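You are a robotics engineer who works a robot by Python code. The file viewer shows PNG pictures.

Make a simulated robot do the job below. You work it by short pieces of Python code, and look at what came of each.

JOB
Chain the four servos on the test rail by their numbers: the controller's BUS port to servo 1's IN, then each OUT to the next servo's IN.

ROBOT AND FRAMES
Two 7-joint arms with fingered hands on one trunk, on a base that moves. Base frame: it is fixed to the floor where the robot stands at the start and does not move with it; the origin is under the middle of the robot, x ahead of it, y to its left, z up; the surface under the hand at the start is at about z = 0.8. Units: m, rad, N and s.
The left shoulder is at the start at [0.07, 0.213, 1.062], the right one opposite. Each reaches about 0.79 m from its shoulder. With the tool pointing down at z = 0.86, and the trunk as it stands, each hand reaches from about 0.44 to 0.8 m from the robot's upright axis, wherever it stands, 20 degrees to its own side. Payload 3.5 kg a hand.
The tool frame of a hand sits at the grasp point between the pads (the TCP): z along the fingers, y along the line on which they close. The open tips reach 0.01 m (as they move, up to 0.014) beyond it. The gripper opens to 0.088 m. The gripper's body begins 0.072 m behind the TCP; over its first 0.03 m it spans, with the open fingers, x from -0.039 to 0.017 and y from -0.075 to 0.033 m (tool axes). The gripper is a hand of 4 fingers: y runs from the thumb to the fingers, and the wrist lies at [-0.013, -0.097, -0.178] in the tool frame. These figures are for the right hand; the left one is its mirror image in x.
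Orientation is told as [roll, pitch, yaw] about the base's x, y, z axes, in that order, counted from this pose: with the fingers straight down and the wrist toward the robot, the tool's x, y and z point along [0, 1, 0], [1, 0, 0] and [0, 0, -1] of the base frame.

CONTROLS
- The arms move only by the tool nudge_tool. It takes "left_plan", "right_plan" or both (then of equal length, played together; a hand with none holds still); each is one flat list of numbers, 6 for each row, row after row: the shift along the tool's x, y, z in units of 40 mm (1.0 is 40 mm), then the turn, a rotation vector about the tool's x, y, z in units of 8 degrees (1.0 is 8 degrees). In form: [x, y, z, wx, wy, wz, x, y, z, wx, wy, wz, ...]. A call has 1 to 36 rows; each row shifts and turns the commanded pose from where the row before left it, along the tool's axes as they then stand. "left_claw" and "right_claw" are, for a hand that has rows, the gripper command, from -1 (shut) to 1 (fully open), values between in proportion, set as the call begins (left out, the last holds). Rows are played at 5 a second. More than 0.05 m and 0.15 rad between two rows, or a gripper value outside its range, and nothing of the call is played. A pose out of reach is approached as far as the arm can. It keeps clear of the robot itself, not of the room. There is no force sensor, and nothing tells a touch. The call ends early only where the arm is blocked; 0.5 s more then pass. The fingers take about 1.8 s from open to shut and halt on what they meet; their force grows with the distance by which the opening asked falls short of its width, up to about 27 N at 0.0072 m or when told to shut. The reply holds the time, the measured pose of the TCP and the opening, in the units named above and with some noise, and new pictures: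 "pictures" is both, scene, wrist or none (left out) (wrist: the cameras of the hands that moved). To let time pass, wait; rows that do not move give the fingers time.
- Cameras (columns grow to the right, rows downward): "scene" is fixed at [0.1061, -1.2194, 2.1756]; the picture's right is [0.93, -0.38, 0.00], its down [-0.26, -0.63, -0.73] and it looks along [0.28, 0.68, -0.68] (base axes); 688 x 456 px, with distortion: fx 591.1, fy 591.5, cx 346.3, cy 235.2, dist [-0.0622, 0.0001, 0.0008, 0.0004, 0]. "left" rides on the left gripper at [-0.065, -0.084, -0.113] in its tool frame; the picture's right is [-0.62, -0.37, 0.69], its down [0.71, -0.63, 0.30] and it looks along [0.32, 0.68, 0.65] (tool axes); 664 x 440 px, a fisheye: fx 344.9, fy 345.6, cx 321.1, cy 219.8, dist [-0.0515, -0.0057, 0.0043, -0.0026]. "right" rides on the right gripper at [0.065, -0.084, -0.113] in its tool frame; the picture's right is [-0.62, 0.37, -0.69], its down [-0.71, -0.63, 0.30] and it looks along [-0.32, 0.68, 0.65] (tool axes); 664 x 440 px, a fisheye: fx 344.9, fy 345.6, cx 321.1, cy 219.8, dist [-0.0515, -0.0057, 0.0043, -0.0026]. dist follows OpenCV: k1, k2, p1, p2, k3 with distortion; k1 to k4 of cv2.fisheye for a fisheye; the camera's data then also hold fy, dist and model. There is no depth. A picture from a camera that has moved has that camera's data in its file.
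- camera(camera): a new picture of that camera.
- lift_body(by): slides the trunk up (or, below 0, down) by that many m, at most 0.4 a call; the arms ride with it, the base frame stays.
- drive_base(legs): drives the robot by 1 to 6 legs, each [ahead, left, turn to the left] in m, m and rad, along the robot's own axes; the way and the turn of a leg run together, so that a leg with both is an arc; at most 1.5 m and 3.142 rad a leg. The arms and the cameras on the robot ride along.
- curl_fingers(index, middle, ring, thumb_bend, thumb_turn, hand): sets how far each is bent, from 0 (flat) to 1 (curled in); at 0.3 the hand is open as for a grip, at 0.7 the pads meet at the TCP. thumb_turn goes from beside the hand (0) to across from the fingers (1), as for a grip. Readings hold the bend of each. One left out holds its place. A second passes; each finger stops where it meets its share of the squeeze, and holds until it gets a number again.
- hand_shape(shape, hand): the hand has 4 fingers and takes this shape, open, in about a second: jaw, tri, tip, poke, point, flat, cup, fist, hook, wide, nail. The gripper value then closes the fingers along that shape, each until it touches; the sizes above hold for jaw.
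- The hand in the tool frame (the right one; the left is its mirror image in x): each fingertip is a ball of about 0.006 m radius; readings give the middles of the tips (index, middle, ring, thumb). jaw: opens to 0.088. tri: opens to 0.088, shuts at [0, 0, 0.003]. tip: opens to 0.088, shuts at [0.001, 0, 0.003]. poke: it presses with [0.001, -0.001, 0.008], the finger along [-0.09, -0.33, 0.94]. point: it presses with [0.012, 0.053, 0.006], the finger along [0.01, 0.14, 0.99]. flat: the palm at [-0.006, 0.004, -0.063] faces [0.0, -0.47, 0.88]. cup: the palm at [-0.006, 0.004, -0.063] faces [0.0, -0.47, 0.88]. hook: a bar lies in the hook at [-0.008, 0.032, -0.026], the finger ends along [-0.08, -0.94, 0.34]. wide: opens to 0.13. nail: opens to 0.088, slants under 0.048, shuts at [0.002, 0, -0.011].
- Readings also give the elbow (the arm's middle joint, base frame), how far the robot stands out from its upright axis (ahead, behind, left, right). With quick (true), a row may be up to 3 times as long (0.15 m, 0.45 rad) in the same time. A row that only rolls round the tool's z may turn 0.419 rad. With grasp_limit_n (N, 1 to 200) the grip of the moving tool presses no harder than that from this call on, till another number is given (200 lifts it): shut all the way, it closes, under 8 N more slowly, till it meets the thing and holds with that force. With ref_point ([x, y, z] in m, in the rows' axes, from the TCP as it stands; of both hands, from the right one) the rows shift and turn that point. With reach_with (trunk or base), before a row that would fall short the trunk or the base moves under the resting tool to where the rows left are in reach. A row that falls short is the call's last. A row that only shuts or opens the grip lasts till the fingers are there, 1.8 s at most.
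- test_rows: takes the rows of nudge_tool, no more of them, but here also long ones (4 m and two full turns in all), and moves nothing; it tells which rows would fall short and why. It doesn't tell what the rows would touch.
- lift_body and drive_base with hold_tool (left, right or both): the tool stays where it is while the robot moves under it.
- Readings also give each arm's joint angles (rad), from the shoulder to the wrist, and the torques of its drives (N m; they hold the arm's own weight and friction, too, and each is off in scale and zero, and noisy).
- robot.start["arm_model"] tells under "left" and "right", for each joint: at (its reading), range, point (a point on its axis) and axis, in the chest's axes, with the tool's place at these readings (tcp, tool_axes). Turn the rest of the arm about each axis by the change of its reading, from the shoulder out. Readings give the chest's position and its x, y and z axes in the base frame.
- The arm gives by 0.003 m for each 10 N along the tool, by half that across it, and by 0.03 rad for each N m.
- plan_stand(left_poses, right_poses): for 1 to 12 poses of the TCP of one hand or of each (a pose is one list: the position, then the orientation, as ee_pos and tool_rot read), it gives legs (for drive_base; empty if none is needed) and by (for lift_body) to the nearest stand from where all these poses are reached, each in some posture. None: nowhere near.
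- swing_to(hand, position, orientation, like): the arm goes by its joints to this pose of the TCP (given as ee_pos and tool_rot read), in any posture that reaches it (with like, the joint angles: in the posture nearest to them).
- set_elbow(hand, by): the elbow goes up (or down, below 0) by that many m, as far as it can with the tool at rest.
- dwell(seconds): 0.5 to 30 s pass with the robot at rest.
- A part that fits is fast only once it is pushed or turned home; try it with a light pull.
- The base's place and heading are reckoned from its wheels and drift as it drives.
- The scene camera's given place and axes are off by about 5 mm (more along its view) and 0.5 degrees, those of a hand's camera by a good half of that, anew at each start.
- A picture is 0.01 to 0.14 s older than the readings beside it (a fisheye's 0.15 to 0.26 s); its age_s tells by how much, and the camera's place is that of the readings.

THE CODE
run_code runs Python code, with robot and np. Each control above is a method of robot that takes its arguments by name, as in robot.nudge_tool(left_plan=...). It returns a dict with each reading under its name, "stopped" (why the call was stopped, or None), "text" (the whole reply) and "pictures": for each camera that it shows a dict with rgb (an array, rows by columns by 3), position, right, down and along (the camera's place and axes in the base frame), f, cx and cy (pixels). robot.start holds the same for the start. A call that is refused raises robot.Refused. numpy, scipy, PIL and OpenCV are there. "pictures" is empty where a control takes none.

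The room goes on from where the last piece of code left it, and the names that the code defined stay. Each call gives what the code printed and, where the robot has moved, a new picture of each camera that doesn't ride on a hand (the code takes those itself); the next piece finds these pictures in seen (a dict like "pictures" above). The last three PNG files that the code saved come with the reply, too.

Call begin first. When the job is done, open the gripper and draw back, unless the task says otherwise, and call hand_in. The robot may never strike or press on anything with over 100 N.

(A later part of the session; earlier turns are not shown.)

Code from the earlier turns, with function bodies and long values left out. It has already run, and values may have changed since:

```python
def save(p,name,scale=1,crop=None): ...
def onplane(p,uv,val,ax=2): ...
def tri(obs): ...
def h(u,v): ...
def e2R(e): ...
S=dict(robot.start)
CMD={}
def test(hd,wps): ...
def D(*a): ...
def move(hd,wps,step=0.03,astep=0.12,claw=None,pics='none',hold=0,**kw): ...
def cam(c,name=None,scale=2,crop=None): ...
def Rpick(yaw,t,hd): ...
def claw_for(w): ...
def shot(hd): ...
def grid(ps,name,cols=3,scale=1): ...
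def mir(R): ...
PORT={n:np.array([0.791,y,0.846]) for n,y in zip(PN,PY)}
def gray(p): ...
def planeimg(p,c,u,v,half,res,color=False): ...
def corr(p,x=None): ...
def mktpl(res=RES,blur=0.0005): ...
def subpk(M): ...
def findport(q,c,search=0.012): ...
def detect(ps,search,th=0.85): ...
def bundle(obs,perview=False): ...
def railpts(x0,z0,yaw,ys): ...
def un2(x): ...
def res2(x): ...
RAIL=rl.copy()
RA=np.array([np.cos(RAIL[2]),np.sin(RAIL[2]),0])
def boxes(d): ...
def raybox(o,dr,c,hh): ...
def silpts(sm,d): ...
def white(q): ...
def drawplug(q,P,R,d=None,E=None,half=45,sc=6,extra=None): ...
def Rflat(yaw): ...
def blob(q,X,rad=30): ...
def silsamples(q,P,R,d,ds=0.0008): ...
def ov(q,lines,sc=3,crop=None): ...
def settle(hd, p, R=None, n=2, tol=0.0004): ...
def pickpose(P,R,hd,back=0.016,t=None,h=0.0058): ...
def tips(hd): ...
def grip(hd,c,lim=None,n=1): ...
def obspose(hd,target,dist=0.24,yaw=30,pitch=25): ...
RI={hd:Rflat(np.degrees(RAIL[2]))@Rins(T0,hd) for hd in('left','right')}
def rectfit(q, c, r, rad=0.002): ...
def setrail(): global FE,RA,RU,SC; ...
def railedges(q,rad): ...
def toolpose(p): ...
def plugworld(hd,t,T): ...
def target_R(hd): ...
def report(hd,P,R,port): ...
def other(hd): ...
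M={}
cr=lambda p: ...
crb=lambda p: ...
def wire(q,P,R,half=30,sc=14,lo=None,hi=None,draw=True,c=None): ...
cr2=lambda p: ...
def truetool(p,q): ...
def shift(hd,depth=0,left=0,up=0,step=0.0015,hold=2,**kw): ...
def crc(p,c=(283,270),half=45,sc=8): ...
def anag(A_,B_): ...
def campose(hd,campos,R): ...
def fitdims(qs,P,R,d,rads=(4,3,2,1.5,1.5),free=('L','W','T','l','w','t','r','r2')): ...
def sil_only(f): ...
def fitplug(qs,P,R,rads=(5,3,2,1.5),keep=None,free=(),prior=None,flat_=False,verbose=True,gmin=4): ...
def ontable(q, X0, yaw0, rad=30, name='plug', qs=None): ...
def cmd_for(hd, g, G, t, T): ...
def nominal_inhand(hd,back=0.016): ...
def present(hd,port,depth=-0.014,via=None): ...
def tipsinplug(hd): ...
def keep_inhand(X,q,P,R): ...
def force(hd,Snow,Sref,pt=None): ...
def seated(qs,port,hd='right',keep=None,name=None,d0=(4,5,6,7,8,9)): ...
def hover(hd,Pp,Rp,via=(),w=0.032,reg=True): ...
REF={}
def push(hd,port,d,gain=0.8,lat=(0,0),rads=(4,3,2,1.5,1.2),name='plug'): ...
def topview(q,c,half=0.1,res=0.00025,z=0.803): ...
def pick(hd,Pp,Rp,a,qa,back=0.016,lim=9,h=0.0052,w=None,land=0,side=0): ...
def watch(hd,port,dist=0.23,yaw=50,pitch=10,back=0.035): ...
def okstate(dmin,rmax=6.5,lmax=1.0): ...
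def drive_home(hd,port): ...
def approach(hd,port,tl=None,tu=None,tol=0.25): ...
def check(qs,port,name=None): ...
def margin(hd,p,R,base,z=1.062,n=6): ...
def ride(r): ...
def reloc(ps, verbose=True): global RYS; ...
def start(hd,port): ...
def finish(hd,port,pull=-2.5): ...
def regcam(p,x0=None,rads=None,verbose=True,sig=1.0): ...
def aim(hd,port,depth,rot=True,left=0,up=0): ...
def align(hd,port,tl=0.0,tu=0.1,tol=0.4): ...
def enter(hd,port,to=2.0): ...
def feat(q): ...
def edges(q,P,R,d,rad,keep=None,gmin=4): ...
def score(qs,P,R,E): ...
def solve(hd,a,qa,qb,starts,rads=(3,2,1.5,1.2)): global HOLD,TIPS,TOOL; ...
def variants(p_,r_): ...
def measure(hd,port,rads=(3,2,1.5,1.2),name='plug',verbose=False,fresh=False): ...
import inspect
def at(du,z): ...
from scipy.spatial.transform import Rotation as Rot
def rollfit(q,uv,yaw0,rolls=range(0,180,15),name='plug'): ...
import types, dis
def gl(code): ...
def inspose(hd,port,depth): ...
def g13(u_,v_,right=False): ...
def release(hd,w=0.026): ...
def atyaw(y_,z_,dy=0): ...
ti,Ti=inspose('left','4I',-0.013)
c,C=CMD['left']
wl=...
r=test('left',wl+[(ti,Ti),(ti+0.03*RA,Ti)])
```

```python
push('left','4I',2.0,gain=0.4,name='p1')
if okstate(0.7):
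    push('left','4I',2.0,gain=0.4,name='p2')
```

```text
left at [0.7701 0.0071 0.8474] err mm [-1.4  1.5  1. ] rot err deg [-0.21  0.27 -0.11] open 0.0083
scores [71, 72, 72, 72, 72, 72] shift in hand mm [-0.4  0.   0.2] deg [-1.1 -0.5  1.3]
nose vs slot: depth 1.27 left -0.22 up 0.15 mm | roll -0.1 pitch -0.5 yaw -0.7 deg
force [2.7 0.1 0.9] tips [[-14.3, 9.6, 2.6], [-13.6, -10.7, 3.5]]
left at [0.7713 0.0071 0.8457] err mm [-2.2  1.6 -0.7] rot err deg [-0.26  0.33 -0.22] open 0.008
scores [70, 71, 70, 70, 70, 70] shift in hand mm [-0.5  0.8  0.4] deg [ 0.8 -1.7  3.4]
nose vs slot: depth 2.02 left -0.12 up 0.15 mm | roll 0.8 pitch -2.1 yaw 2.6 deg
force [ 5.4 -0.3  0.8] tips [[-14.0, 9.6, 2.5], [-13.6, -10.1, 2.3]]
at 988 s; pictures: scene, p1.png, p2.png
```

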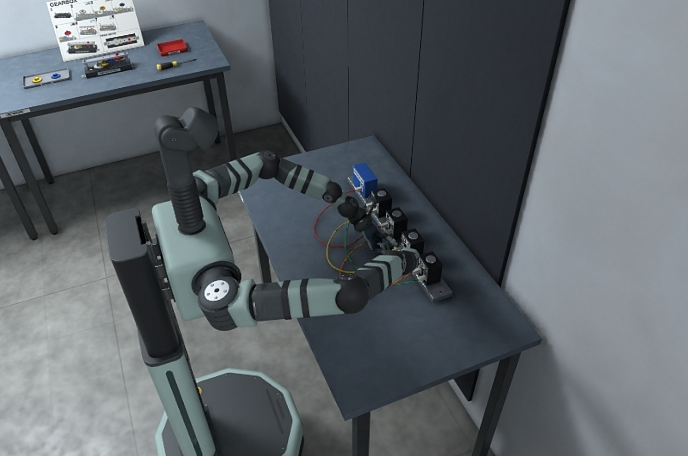

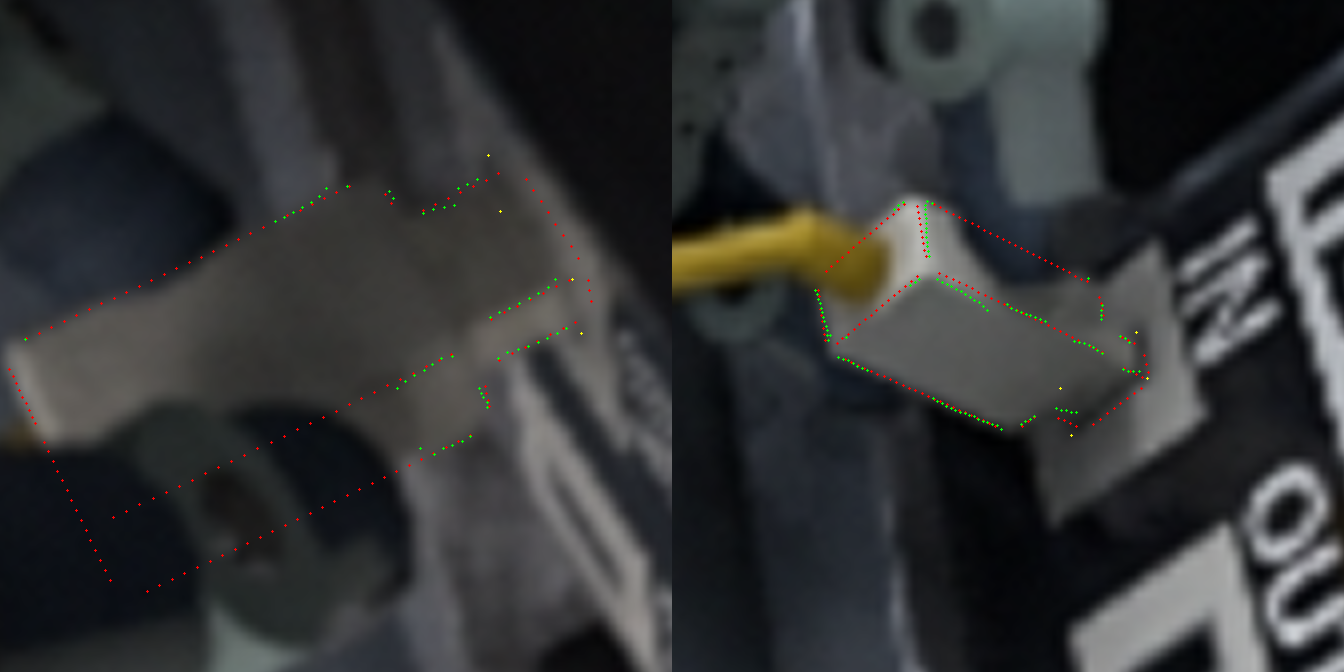

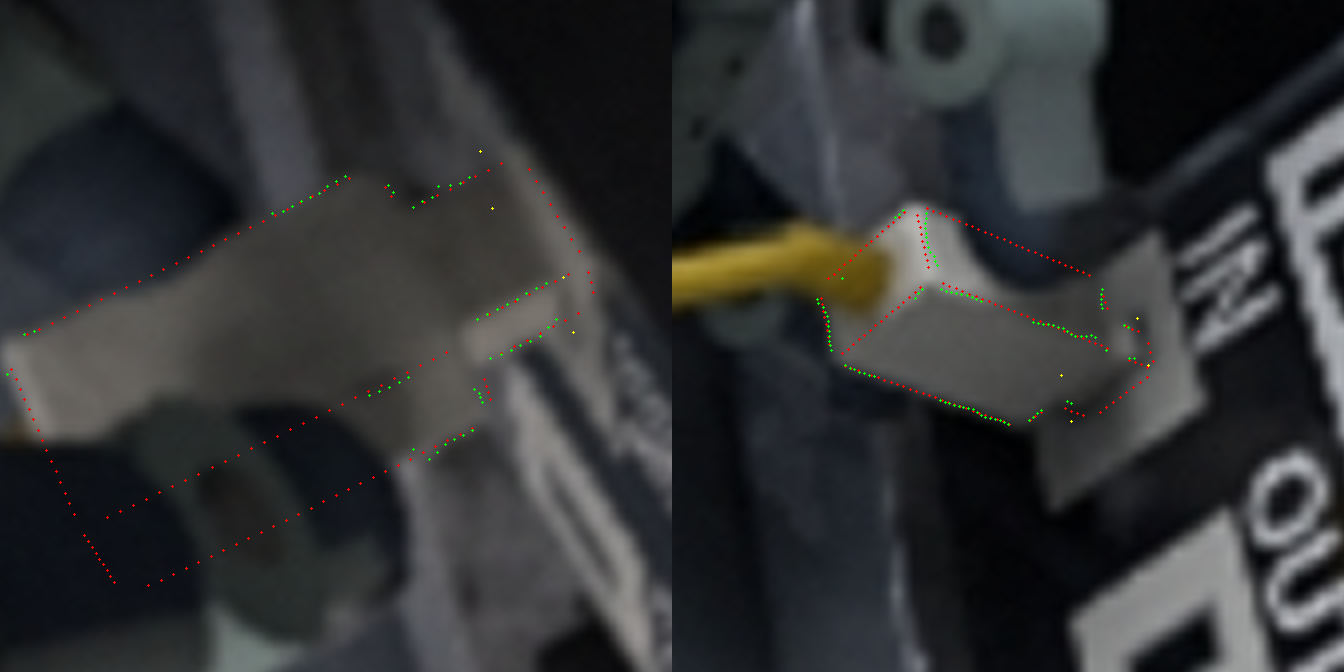

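```python
ok=drive_home('left','4I'); print(ok)
if ok: r=finish('left','4I',pull=-2.5)
```

```text
left at [0.7726 0.0081 0.8464] err mm [-3.9  2.  -0.4] rot err deg [-0.36  0.43 -0.28] open 0.0079
scores [60, 59, 59, 59, 60, 59] shift in hand mm [-0.4 -0.8 -0.4] deg [ 1.3  1.9 -3.7]
nose vs slot: depth 3.13 left -0.16 up 0.20 mm | roll 2.0 pitch -0.2 yaw -1.2 deg
force [ 7.5 -0.7  1. ] tips [[-13.4, 9.7, 2.2], [-13.6, -10.0, 2.4]]
open 0.0081 [-0.0106, 0.0063, 0.0024] [-0.0011, -0.0054, 0.001] [0.7745 0.0075 0.8468]
left at [0.7783 0.0069 0.8476] err mm [-1.7  0.9  0.7] rot err deg [-0.32  0.32 -0.17] open 0.0068
scores [25, 28, 24, 28, 20, 24] shift in hand mm [-2.7 -0.9 -0.8] deg [-6.2  0.2  2. ]
nose vs slot: depth 5.78 left -1.30 up -1.27 mm | roll -4.1 pitch -0.0 yaw 0.9 deg
force [3.6 0.  1.6] tips [[-6.1, 5.0, 7.6], [-15.7, -4.5, 3.6]]
HALT
False
at 992 s; pictures: scene, p1.png, plug.png
```

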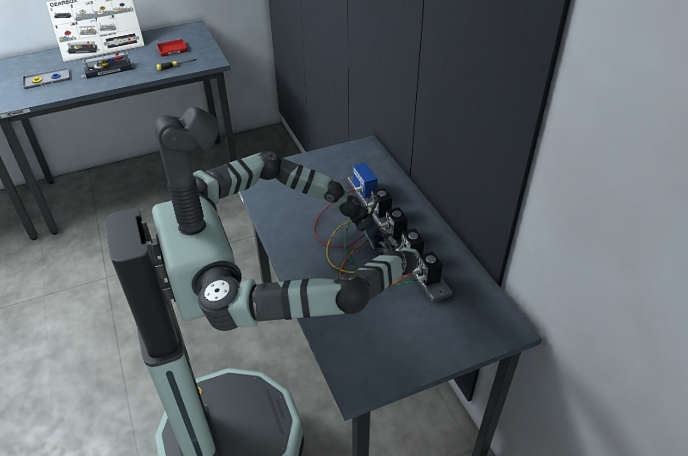

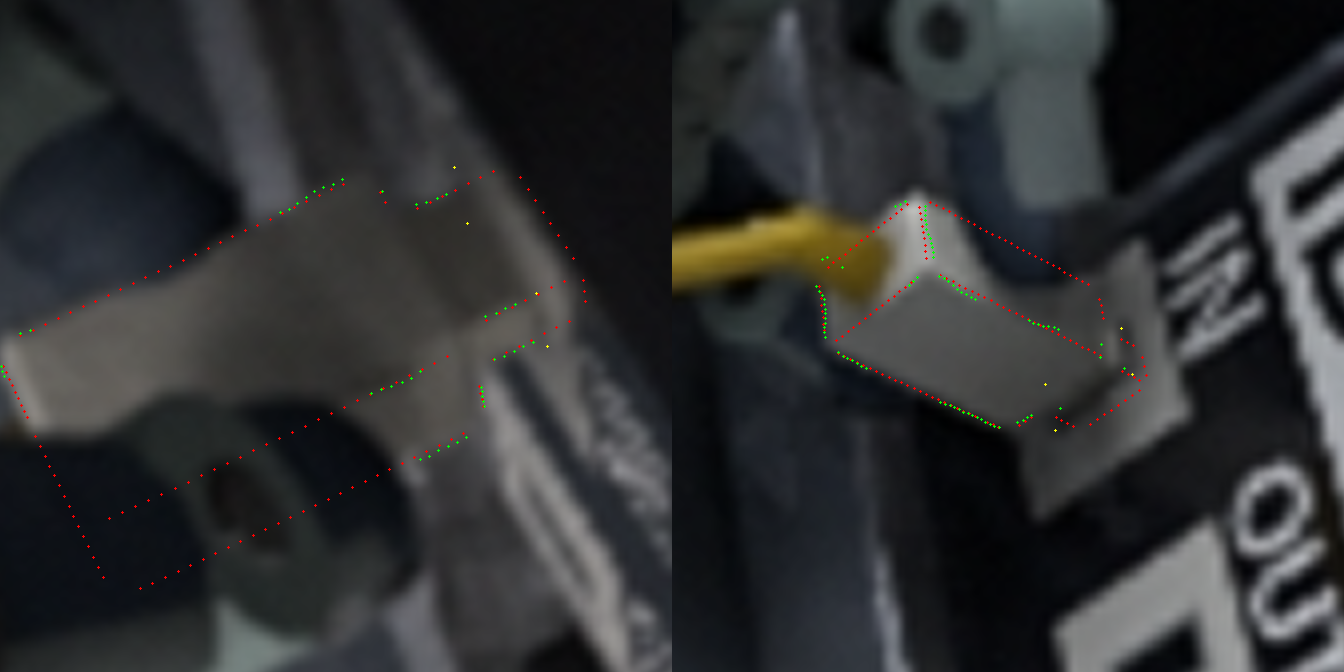

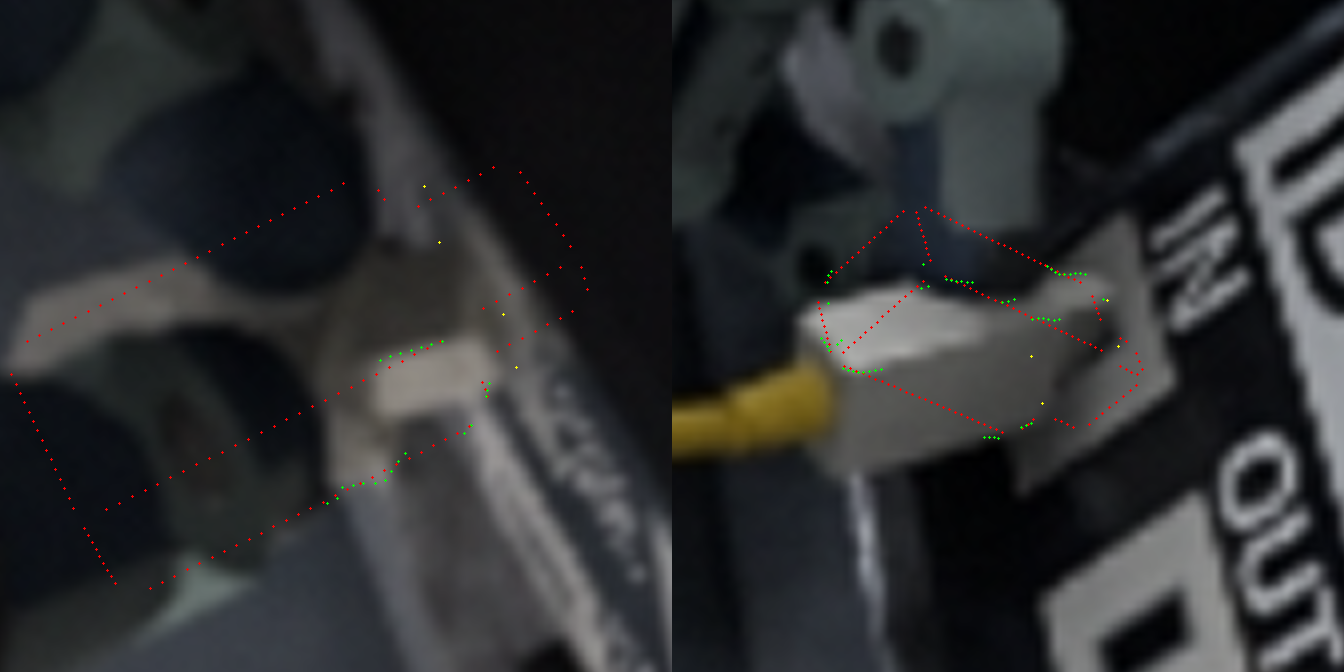

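```python
a=shot('left'); b=shot('right'); qa=regcam(a); qb=regcam(b)
print(S['left_fingertips'],S['left_bend'],S['left_opening'])
grid([crc(a,(355,275),70,6),crc(b,(275,130),70,6)],'a',2,1)
grid([a,b],'b',2,1.3)
ims=[]; res=[]
for yw_ in (15,25,35):
  for pt in (-12,0,10):
    for ro in (-15,0,15):
        Rt=Rot.from_euler('ZYX',[yw_,pt,ro],degrees=True).as_matrix()@target_R('left')
        Pt=PORT['4I']-Rt[:,0]*0.008
        try:
            o=fitplug([qa,qb],Pt,Rt,rads=(6,4,3,2,1.5),verbose=False)
            res.append((sum(len(e[0]) for e in o[3])*fitplug.inl,o[0],o[1]))
        except Exception as e: pass
res.sort(key=lambda x:-x[0])
for sc,P_,R_ in res[:4]:
    print(round(sc),np.round((P_+R_[:,0]*0.008-PORT['4I'])*1e3,1),np.round(Rot.from_matrix(R_@target_R('left').T).as_euler('ZYX',degrees=True),1))
grid([drawplug(qa,res[0][1],res[0][2],half=50,sc=6),drawplug(qb,res[0][1],res[0][2],half=30,sc=10)],'plug',2,1)
```

```text
left reg 120 med 0.15 dx mm [ 0.5  0.5 -0.2]
right reg 253 med 0.1 dx mm [ 0.2 -0.2  0.5]
[[-0.0021, -0.0032, 0.0014], [0.0065, -0.0033, -0.0465], [0.0207, -0.006, -0.0515], [0.0046, 0.0002, -0.0005]] [0.73, 0.98, 0.99, 0.7, 1.0] 0.0002
138 [-0.2  7.   6.6] [ 31.6 -18.6   4. ]
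134 [-0.2  7.   6.6] [ 31.5 -18.5   4.1]
132 [-0.2  7.1  6.6] [ 31.6 -18.5   4.3]
130 [1.2 2.1 2.7] [22.3 -9.1 -7.1]
at 994 s; pictures: scene, a.png, b.png, plug.png
```

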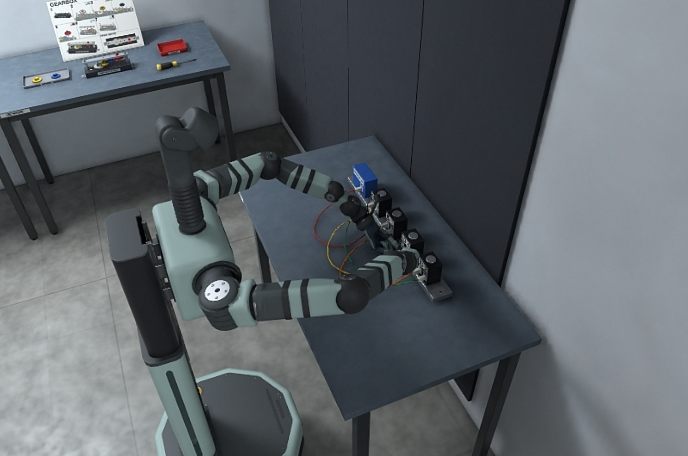

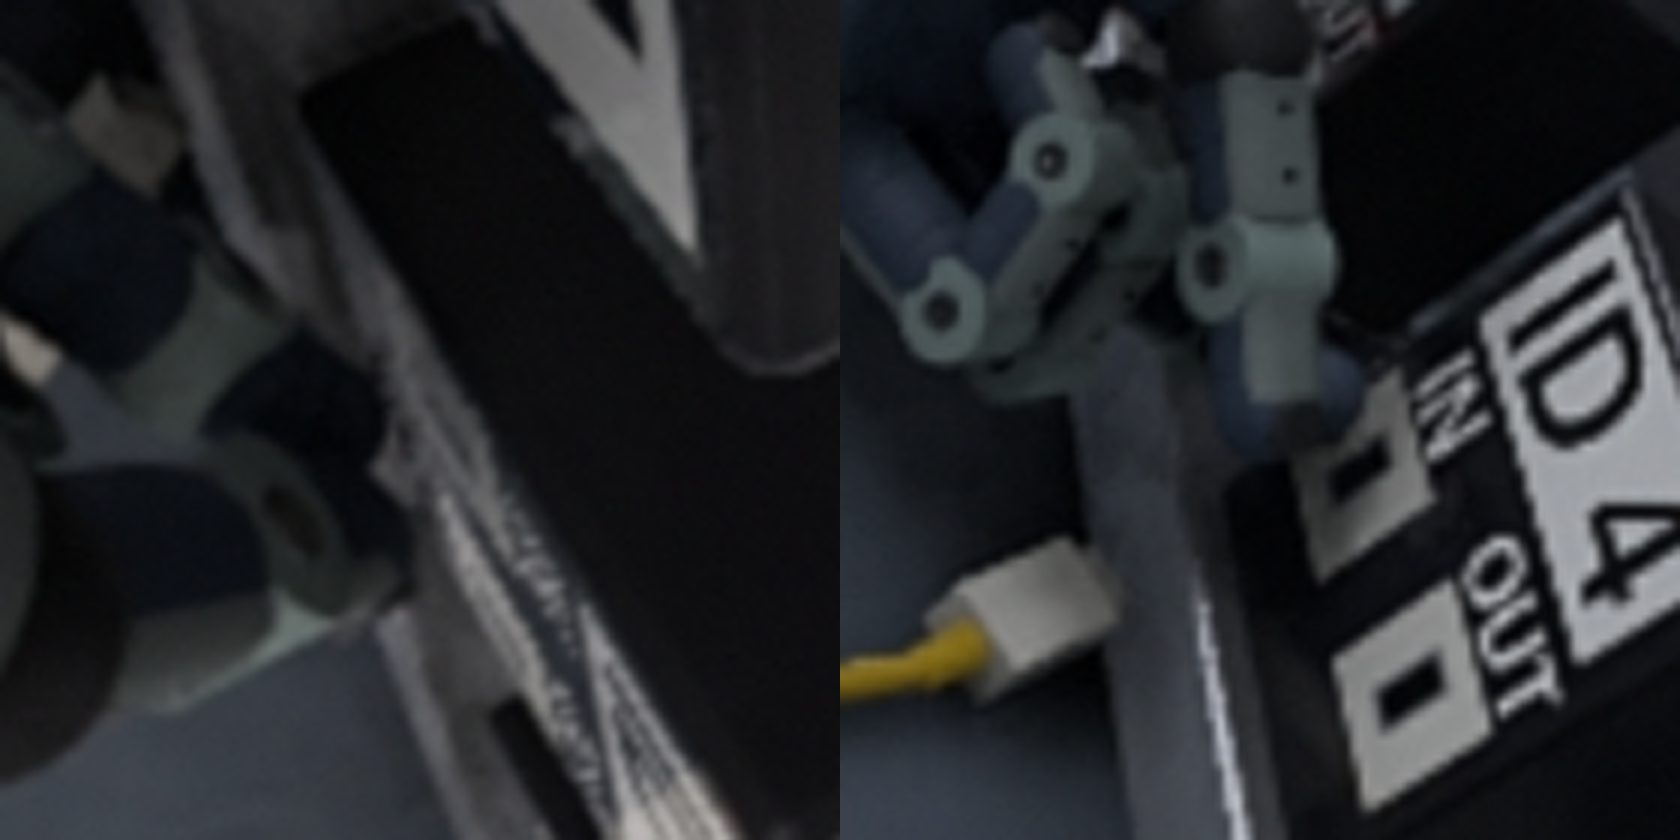

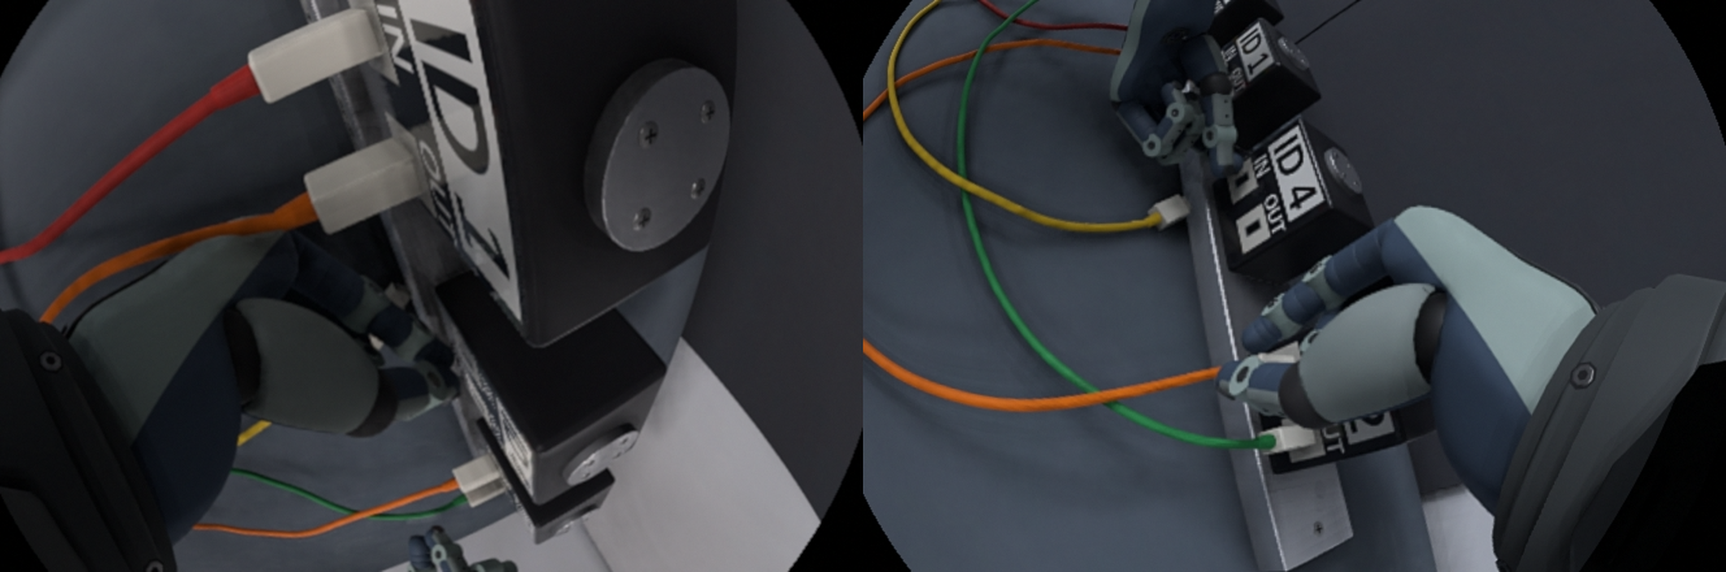

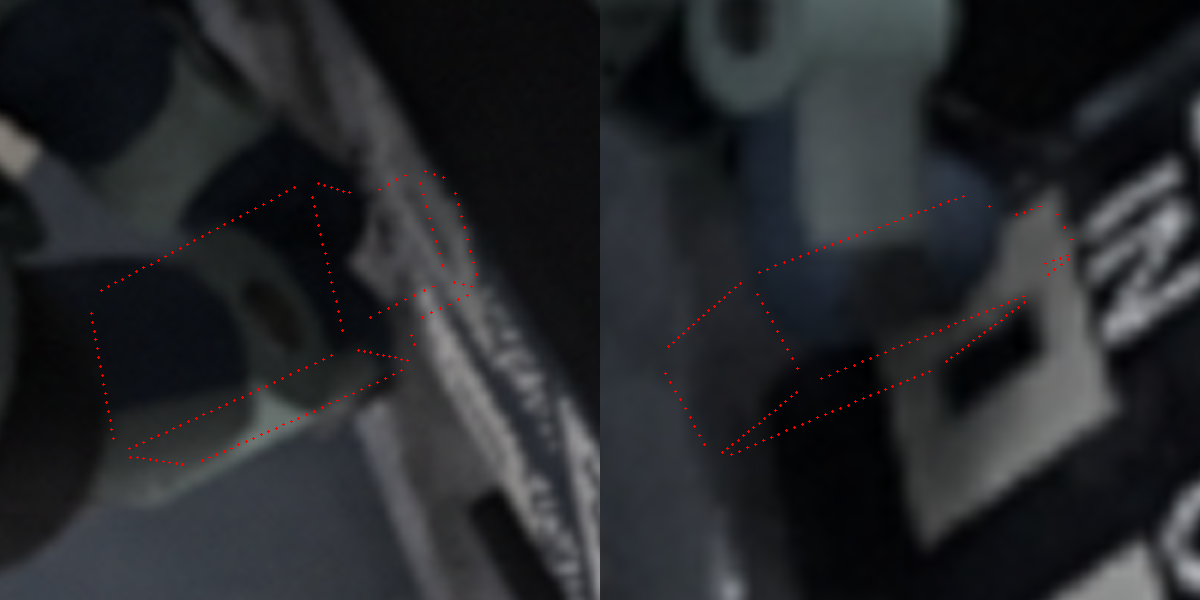

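```python
p,R=CMD['left']
move('left',[(p+np.array([-0.018,0.0,0.006]),R),(p+np.array([-0.025,0.0,0.05]),R),(p+np.array([-0.04,0.02,0.10]),R)],step=0.008,claw=claw_for(0.02))
a=shot('left'); b=shot('right'); qa=regcam(a); qb=regcam(b)
grid([a,b],'b',2,1.3)
save(cam('scene'),'a',4,(280,140,480,350))
```

```text
left at [0.7402 0.0283 0.947 ] err mm [0.2 2.3 0.1] rot err deg [-0.39  0.24 -0.06] open 0.0194
left reg 130 med 0.15 dx mm [ 2.  -0.6 -0. ]
right reg 286 med 0.1 dx mm [-0.1 -0.3  0.5]
at 999 s; pictures: scene, b.png, a.png
```

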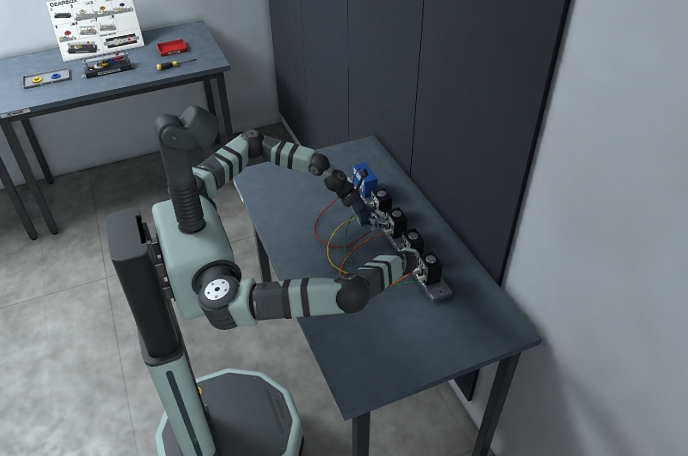

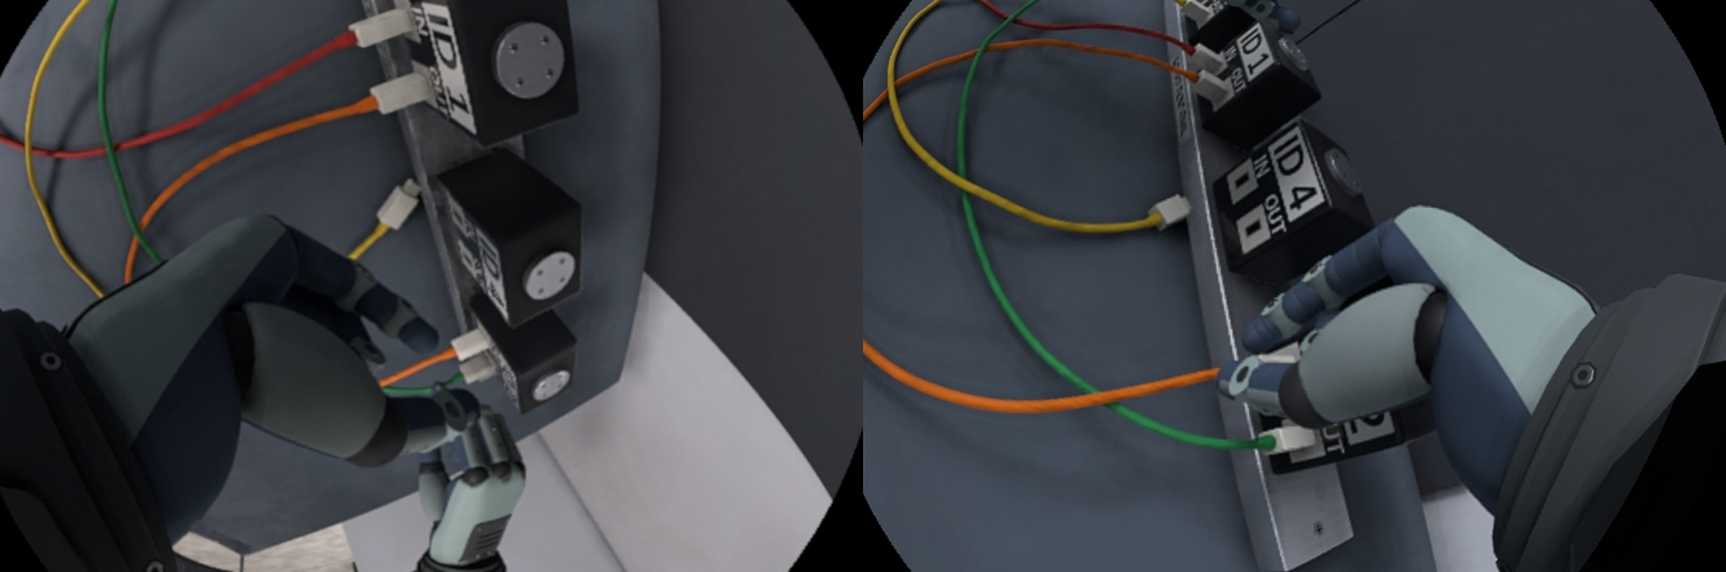

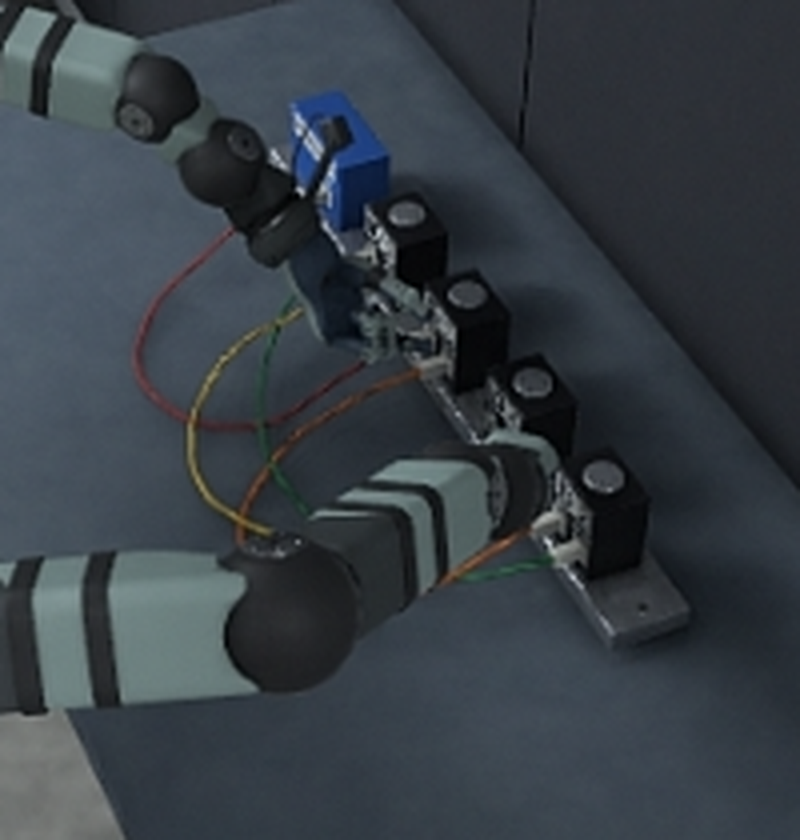

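```python
Xr=tri([(qa,g13(387,224)),(qb,g13(1160,213,True))]); print('rear',Xr)
Xn=onplane(qa,g13(413,186),0.806); print('nose',Xn)
yw=np.degrees(np.arctan2(*(Xn-Xr[0])[[1,0]])); print(yw)
res=[]
for ro in range(0,180,20):
    Rt=Rflat(yw)@Rot.from_rotvec([np.radians(ro),0,0]).as_matrix()
    Pt=Xr[0]+Rt[:,0]*0.024
    try:
        o=fitplug([qa,qb],Pt,Rt,rads=(5,3,2,1.5),verbose=False)
        res.append((sum(len(e[0]) for e in o[3])*fitplug.inl,o[0],o[1]))
    except Exception as e: print(e)
res.sort(key=lambda x:-x[0])
for sc,P_,R_ in res[:5]:
    print(round(sc),P_,np.round(Rot.from_matrix(R_).as_euler('ZYX',degrees=True),1))
grid([drawplug(qa,res[0][1],res[0][2],half=35,sc=9),drawplug(qb,res[0][1],res[0][2],half=35,sc=9)],'plug',2,1)
print(RAIL if np.size(RAIL)<20 else type(RAIL), RA, PORT['4I'])
```

```text
rear (array([ 0.7602, -0.0118,  0.8087]), [array([0.2, 0. ]), array([-0.2, -0.1])])
nose [0.7832 0.0052 0.806 ]
36.421313198686626
297 [0.7792 0.0019 0.8052] [38.  -0.4 -0.9]
296 [0.7792 0.0019 0.8052] [38.  -0.4 -0.9]
295 [0.7792 0.0019 0.8052] [ 38.   -0.4 179.1]
291 [0.7792 0.0019 0.8052] [38.  -0.4 -0.9]
224 [0.7784 0.0028 0.8072] [ 40.4  -4.9 122.9]
[0.7942 0.8456 0.0223] [0.9998 0.0223 0.    ] [0.7941 0.0014 0.8456]
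at 999 s; pictures: plug.png
```

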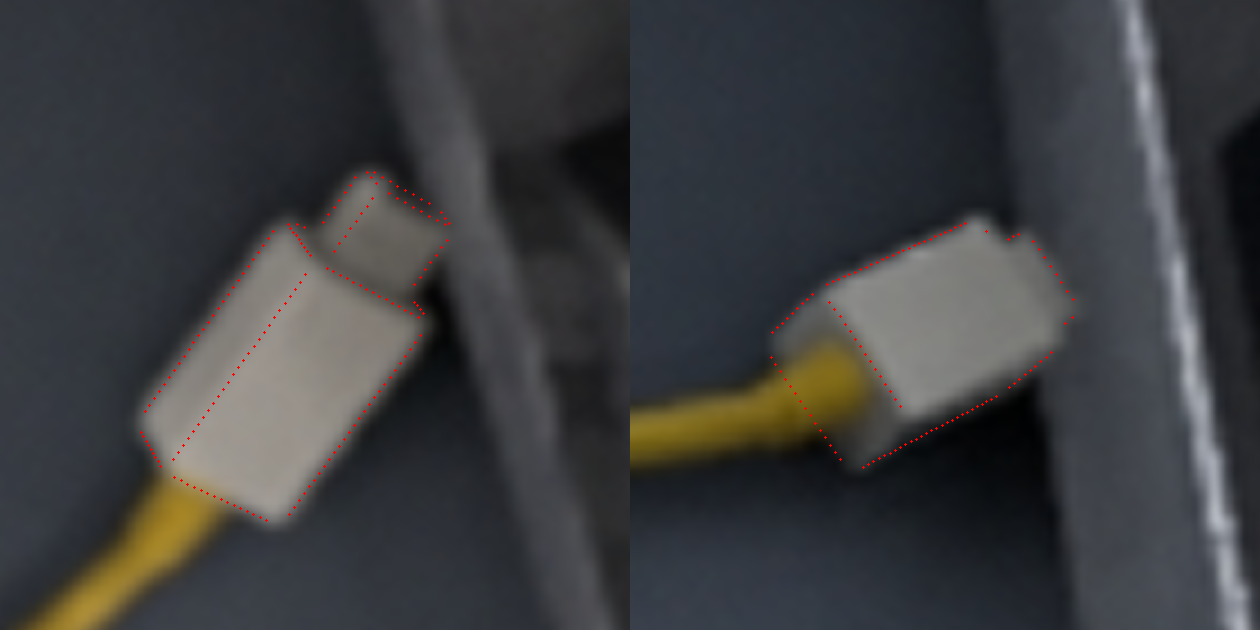

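```python
Pp,Rp=res[0][1],Rflat(38.0)
p,Q=pickpose(Pp,Rp,'right')
Tn=RI['right']; tn=PORT['4I']+np.array([-0.02,-0.003,0])
for base in [(0.11,-0.055),(0.11,0.05),(0.14,0.05),(0.14,0.12),(0.14,0.2),(0.11,0.2)]:
    print(base,[(z_,margin('right',p,Q,base,z_),margin('right',p+[0,0,0.06],Q,base,z_),margin('right',tn,Tn,base,z_)) for z_ in (1.06,1.12)])
print(p,Q)
po=obspose('left',PORT['4I']-0.035*RA,0.24,50,10) if False else None
dis.dis(watch)
```

```text
(0.11, -0.055) [(1.06, np.float64(0.35), np.float64(0.31), np.float64(0.71)), (1.12, np.float64(0.35), np.float64(0.36), np.float64(0.65))]
(0.11, 0.05) [(1.06, np.float64(0.45), np.float64(0.4), np.float64(0.95)), (1.12, np.float64(0.41), np.float64(0.29), np.float64(0.93))]
(0.14, 0.05) [(1.06, np.float64(0.38), np.float64(0.42), np.float64(0.94)), (1.12, np.float64(0.43), np.float64(0.41), np.float64(0.96))]
(0.14, 0.12) [(1.06, np.float64(0.59), np.float64(0.57), None), (1.12, np.float64(0.52), np.float64(0.59), np.float64(1.09))]
(0.14, 0.2) [(1.06, np.float64(0.79), np.float64(0.67), np.float64(1.14)), (1.12, np.float64(0.83), np.float64(0.72), np.float64(0.99))]
(0.11, 0.2) [(1.06, np.float64(0.67), np.float64(0.75), np.float64(1.17)), (1.12, np.float64(0.76), np.float64(0.75), np.float64(0.97))]
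[ 0.7654 -0.0089  0.808 ] [[ 0.6455  0.6157  0.452 ]
 [ 0.5043 -0.788   0.3531]
 [ 0.5736  0.     -0.8192]]
  2           RESUME                   0

  3           LOAD_GLOBAL              1 (obspose + NULL)
              LOAD_FAST                0 (hd)
              LOAD_GLOBAL              2 (PORT)
              LOAD_FAST                1 (port)
              BINARY_SUBSCR
              LOAD_FAST                5 (back)
              LOAD_GLOBAL              4 (RA)
              BINARY_OP                5 (*)
              BINARY_OP               10 (-)
              LOAD_FAST_LOAD_FAST     35 (dist, yaw)
              LOAD_FAST                4 (pitch)
              CALL                     5
              UNPACK_SEQUENCE          2
              STORE_FAST_STORE_FAST  103 (o, O)
              LOAD_FAST                0 (hd)
              LOAD_CONST               1 ('left')
              COMPARE_OP              88 (bool(==))
              POP_JUMP_IF_FALSE        2 (to L1)
              LOAD_CONST               2 (1)
              JUMP_FORWARD             1 (to L2)
      L1:     LOAD_CONST               3 (-1)
      L2:     STORE_FAST               8 (s)

  4           LOAD_GLOBAL              7 (move + NULL)
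              LOAD_FAST_LOAD_FAST      6 (hd, o)
              LOAD_CONST               4 (-0.03)
              LOAD_CONST               5 (0.04)
              LOAD_FAST                8 (s)
              BINARY_OP                5 (*)
              LOAD_CONST               6 (0.08)
              BUILD_LIST               3
              BINARY_OP                0 (+)
              LOAD_FAST                7 (O)
              BUILD_TUPLE              2
              LOAD_FAST_LOAD_FAST    103 (o, O)
              BUILD_TUPLE              2
              BUILD_LIST               2
              LOAD_CONST               7 (-0.85)
              LOAD_CONST               8 (('claw',))
              CALL_KW                  3
              RETURN_VALUE
at 999 s; pictures: none, as the robot has not moved
```

```python
p,R=CMD['right']
move('right',[(p+np.array([-0.02,-0.02,0.07]),R),(np.array([0.66,-0.22,1.02]),e2R(D(0,-10,10)))])
p,R=CMD['left']
move('left',[(p+np.array([-0.02,0.02,0.03]),R),(np.array([0.66,0.22,1.02]),e2R(D(0,-10,-10)))])
ride(robot.drive_base(legs=[[0.015,0.14,0.0]]))
a=shot('right');b=shot('left');reloc([a,b])
move('left',[(np.array([0.66,0.50,1.02]),e2R(D(0,-10,-10)))])
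p,Q=pickpose(Pp,Rp,'right')
via=[(np.array([0.70,-0.05,0.96]),Rpick(55,30,'right'))]
r=test('right',via+[(p+np.array([-0.014,-0.011,0.08]),Q),(p,Q)])
if 'every row is in reach' in r:
    Pp,Rp,a,qa=hover('right',Pp,Rp,via,w=0.024)
    save(a,'a',2)
    print(S['right_fingertips'])
save(cam('scene'),'b',4,(280,140,480,350))
```

```text
right at [ 0.6585 -0.2195  1.0204] err mm [-1.5  0.5  0.4] rot err deg [ 0.04 -0.25 -0.03] open 0.0056
left at [0.6609 0.2211 1.021 ] err mm [0.9 1.1 1. ] rot err deg [-0.45  0.05  0.12] open 0.0194
base [0.1206, 0.0893, 0.01] [0.1246, 0.0878, 1.1225]
right reg n 439 421 med 0.09 dx mm [-0.5  0.5  0.2] mrad [ 0.4  2.1 -0.4] rects [2, 3, 4, 5, 6, 7, 8, 9, 10, 11, 12]
left reg n 344 343 med 0.08 dx mm [ 0.1 -1.   1.4] mrad [0.9 3.3 2.3] rects [0, 1, 2, 3, 9, 10, 13]
  yaw mrad 1.8 shift at rail mm [-0.4  0.9  0.7]
right reg n 439 421 med 0.09 dx mm [-0.8  0.2 -0. ] mrad [ 1.5  1.  -1.4] rects [2, 3, 4, 5, 6, 7, 8, 9, 10, 11, 12]
left reg n 344 343 med 0.08 dx mm [ 0.2 -0.2  0.8] mrad [-0.1  2.1  1.2] rects [0, 1, 2, 3, 9, 10, 13]
  yaw mrad -0.0 shift at rail mm [0.  0.  0.7]
left at [0.6598 0.5007 1.0203] err mm [-0.2  0.7  0.3] rot err deg [-0.22  0.07 -0.07] open 0.0194
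every row is in reach
right fingertips at the last pose, as now bent (base frame): [[0.773, -0.015, 0.806], [0.741, -0.025, 0.837], [0.728, -0.031, 0.833], [0.761, 0.0, 0.805]]
right at [ 0.7522 -0.0208  0.8283] err mm [ 1.  -0.8 -1.7] rot err deg [-0.3   0.19 -0.08] open 0.0223
right reg 339 med 0.12 dx mm [-0.2 -0.8  0.8]
plug [0.779  0.0025 0.8053] yaw 37.4 score 106 med 0.3
[[-0.0001, 0.0173, 0.0024], [-0.007, -0.0024, -0.0404], [-0.0203, -0.0058, -0.0452], [-0.0005, -0.0172, 0.0035]]
at 1017 s; pictures: scene, plug.png, a.png, b.png
```

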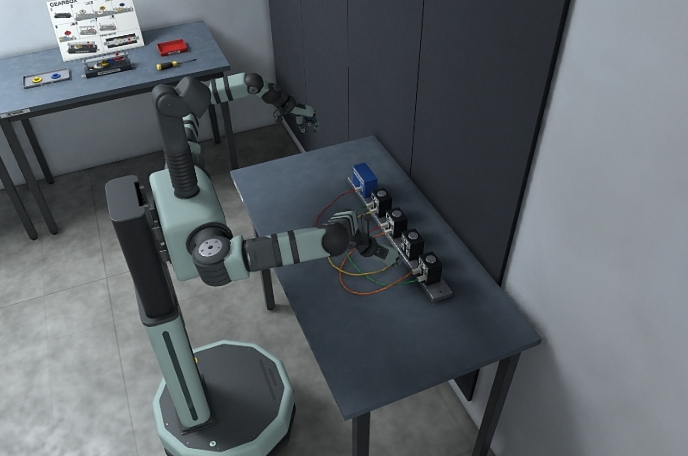

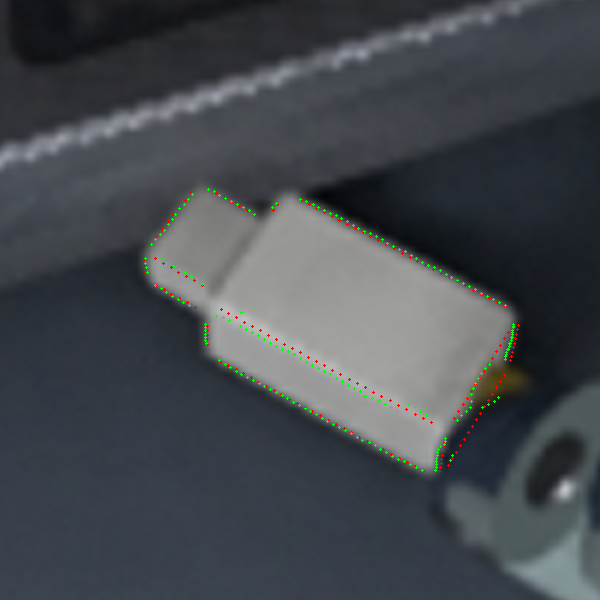

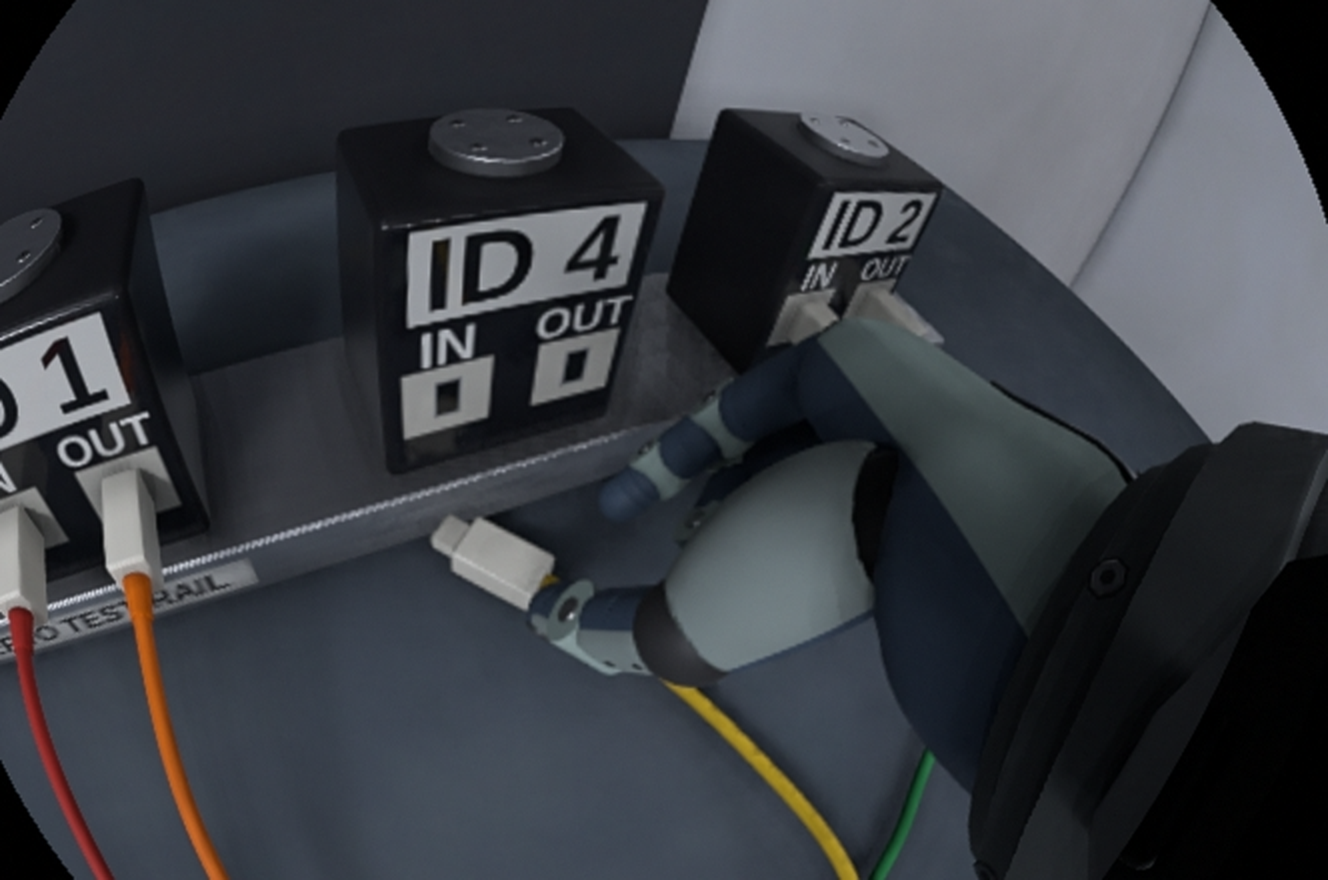

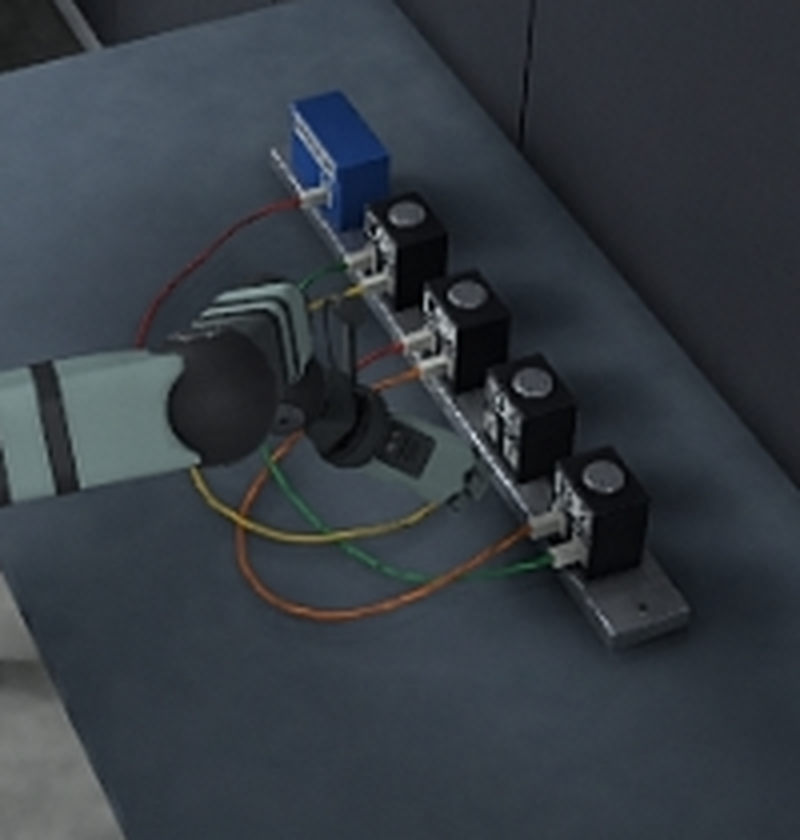

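```python
print('rail foot',onplane(qa,h(560,503),0.8005),onplane(qa,h(380,552),0.8005))
CMD['right']=truetool(a,qa)
p,Q=pickpose(Pp,Rp,'right',back=0.016,h=0.0052)
axp=Rp[:,0]; sd=-0.001*Q[:,1]
move('right',[(p-0.008*axp+sd+[0,0,0.016],Q)],step=0.008,hold=1)
move('right',[(p-0.006*axp+sd+[0,0,0.0025],Q),(p+sd+[0,0,0.001],Q),(p+sd,Q)],step=0.003,hold=2)
a1=shot('right'); print(S['right_fingertips'])
grip('right',claw_for(0.018),n=1)
grip('right',-1,9,1)
a2=shot('right')
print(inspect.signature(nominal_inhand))
move('right',[(p+sd-0.006*RA+[0,0,0.006],Q),(p+sd-0.025*RA+[0,0,0.03],Q)],step=0.005,hold=1)
a3=shot('right'); print(S['right_fingertips'],S['right_opening'])
grid([crc(x,(280,265),70,4) for x in (a1,a2,a3)],'pick',3,1)
```

```text
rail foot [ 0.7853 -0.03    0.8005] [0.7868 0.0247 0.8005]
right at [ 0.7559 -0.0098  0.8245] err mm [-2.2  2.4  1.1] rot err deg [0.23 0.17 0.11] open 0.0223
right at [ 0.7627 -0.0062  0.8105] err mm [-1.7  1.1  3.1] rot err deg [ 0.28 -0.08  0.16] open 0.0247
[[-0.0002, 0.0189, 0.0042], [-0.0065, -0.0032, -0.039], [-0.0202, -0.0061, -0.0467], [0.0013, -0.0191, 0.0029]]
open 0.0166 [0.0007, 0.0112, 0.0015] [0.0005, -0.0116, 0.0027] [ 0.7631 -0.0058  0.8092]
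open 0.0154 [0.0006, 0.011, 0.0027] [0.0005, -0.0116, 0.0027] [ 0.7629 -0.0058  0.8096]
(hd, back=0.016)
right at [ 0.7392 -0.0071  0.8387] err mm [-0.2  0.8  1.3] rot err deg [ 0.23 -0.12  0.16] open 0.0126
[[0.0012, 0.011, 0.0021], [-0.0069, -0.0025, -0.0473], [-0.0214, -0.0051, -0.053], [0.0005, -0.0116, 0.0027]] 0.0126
at 1026 s; pictures: scene, pick.png
```

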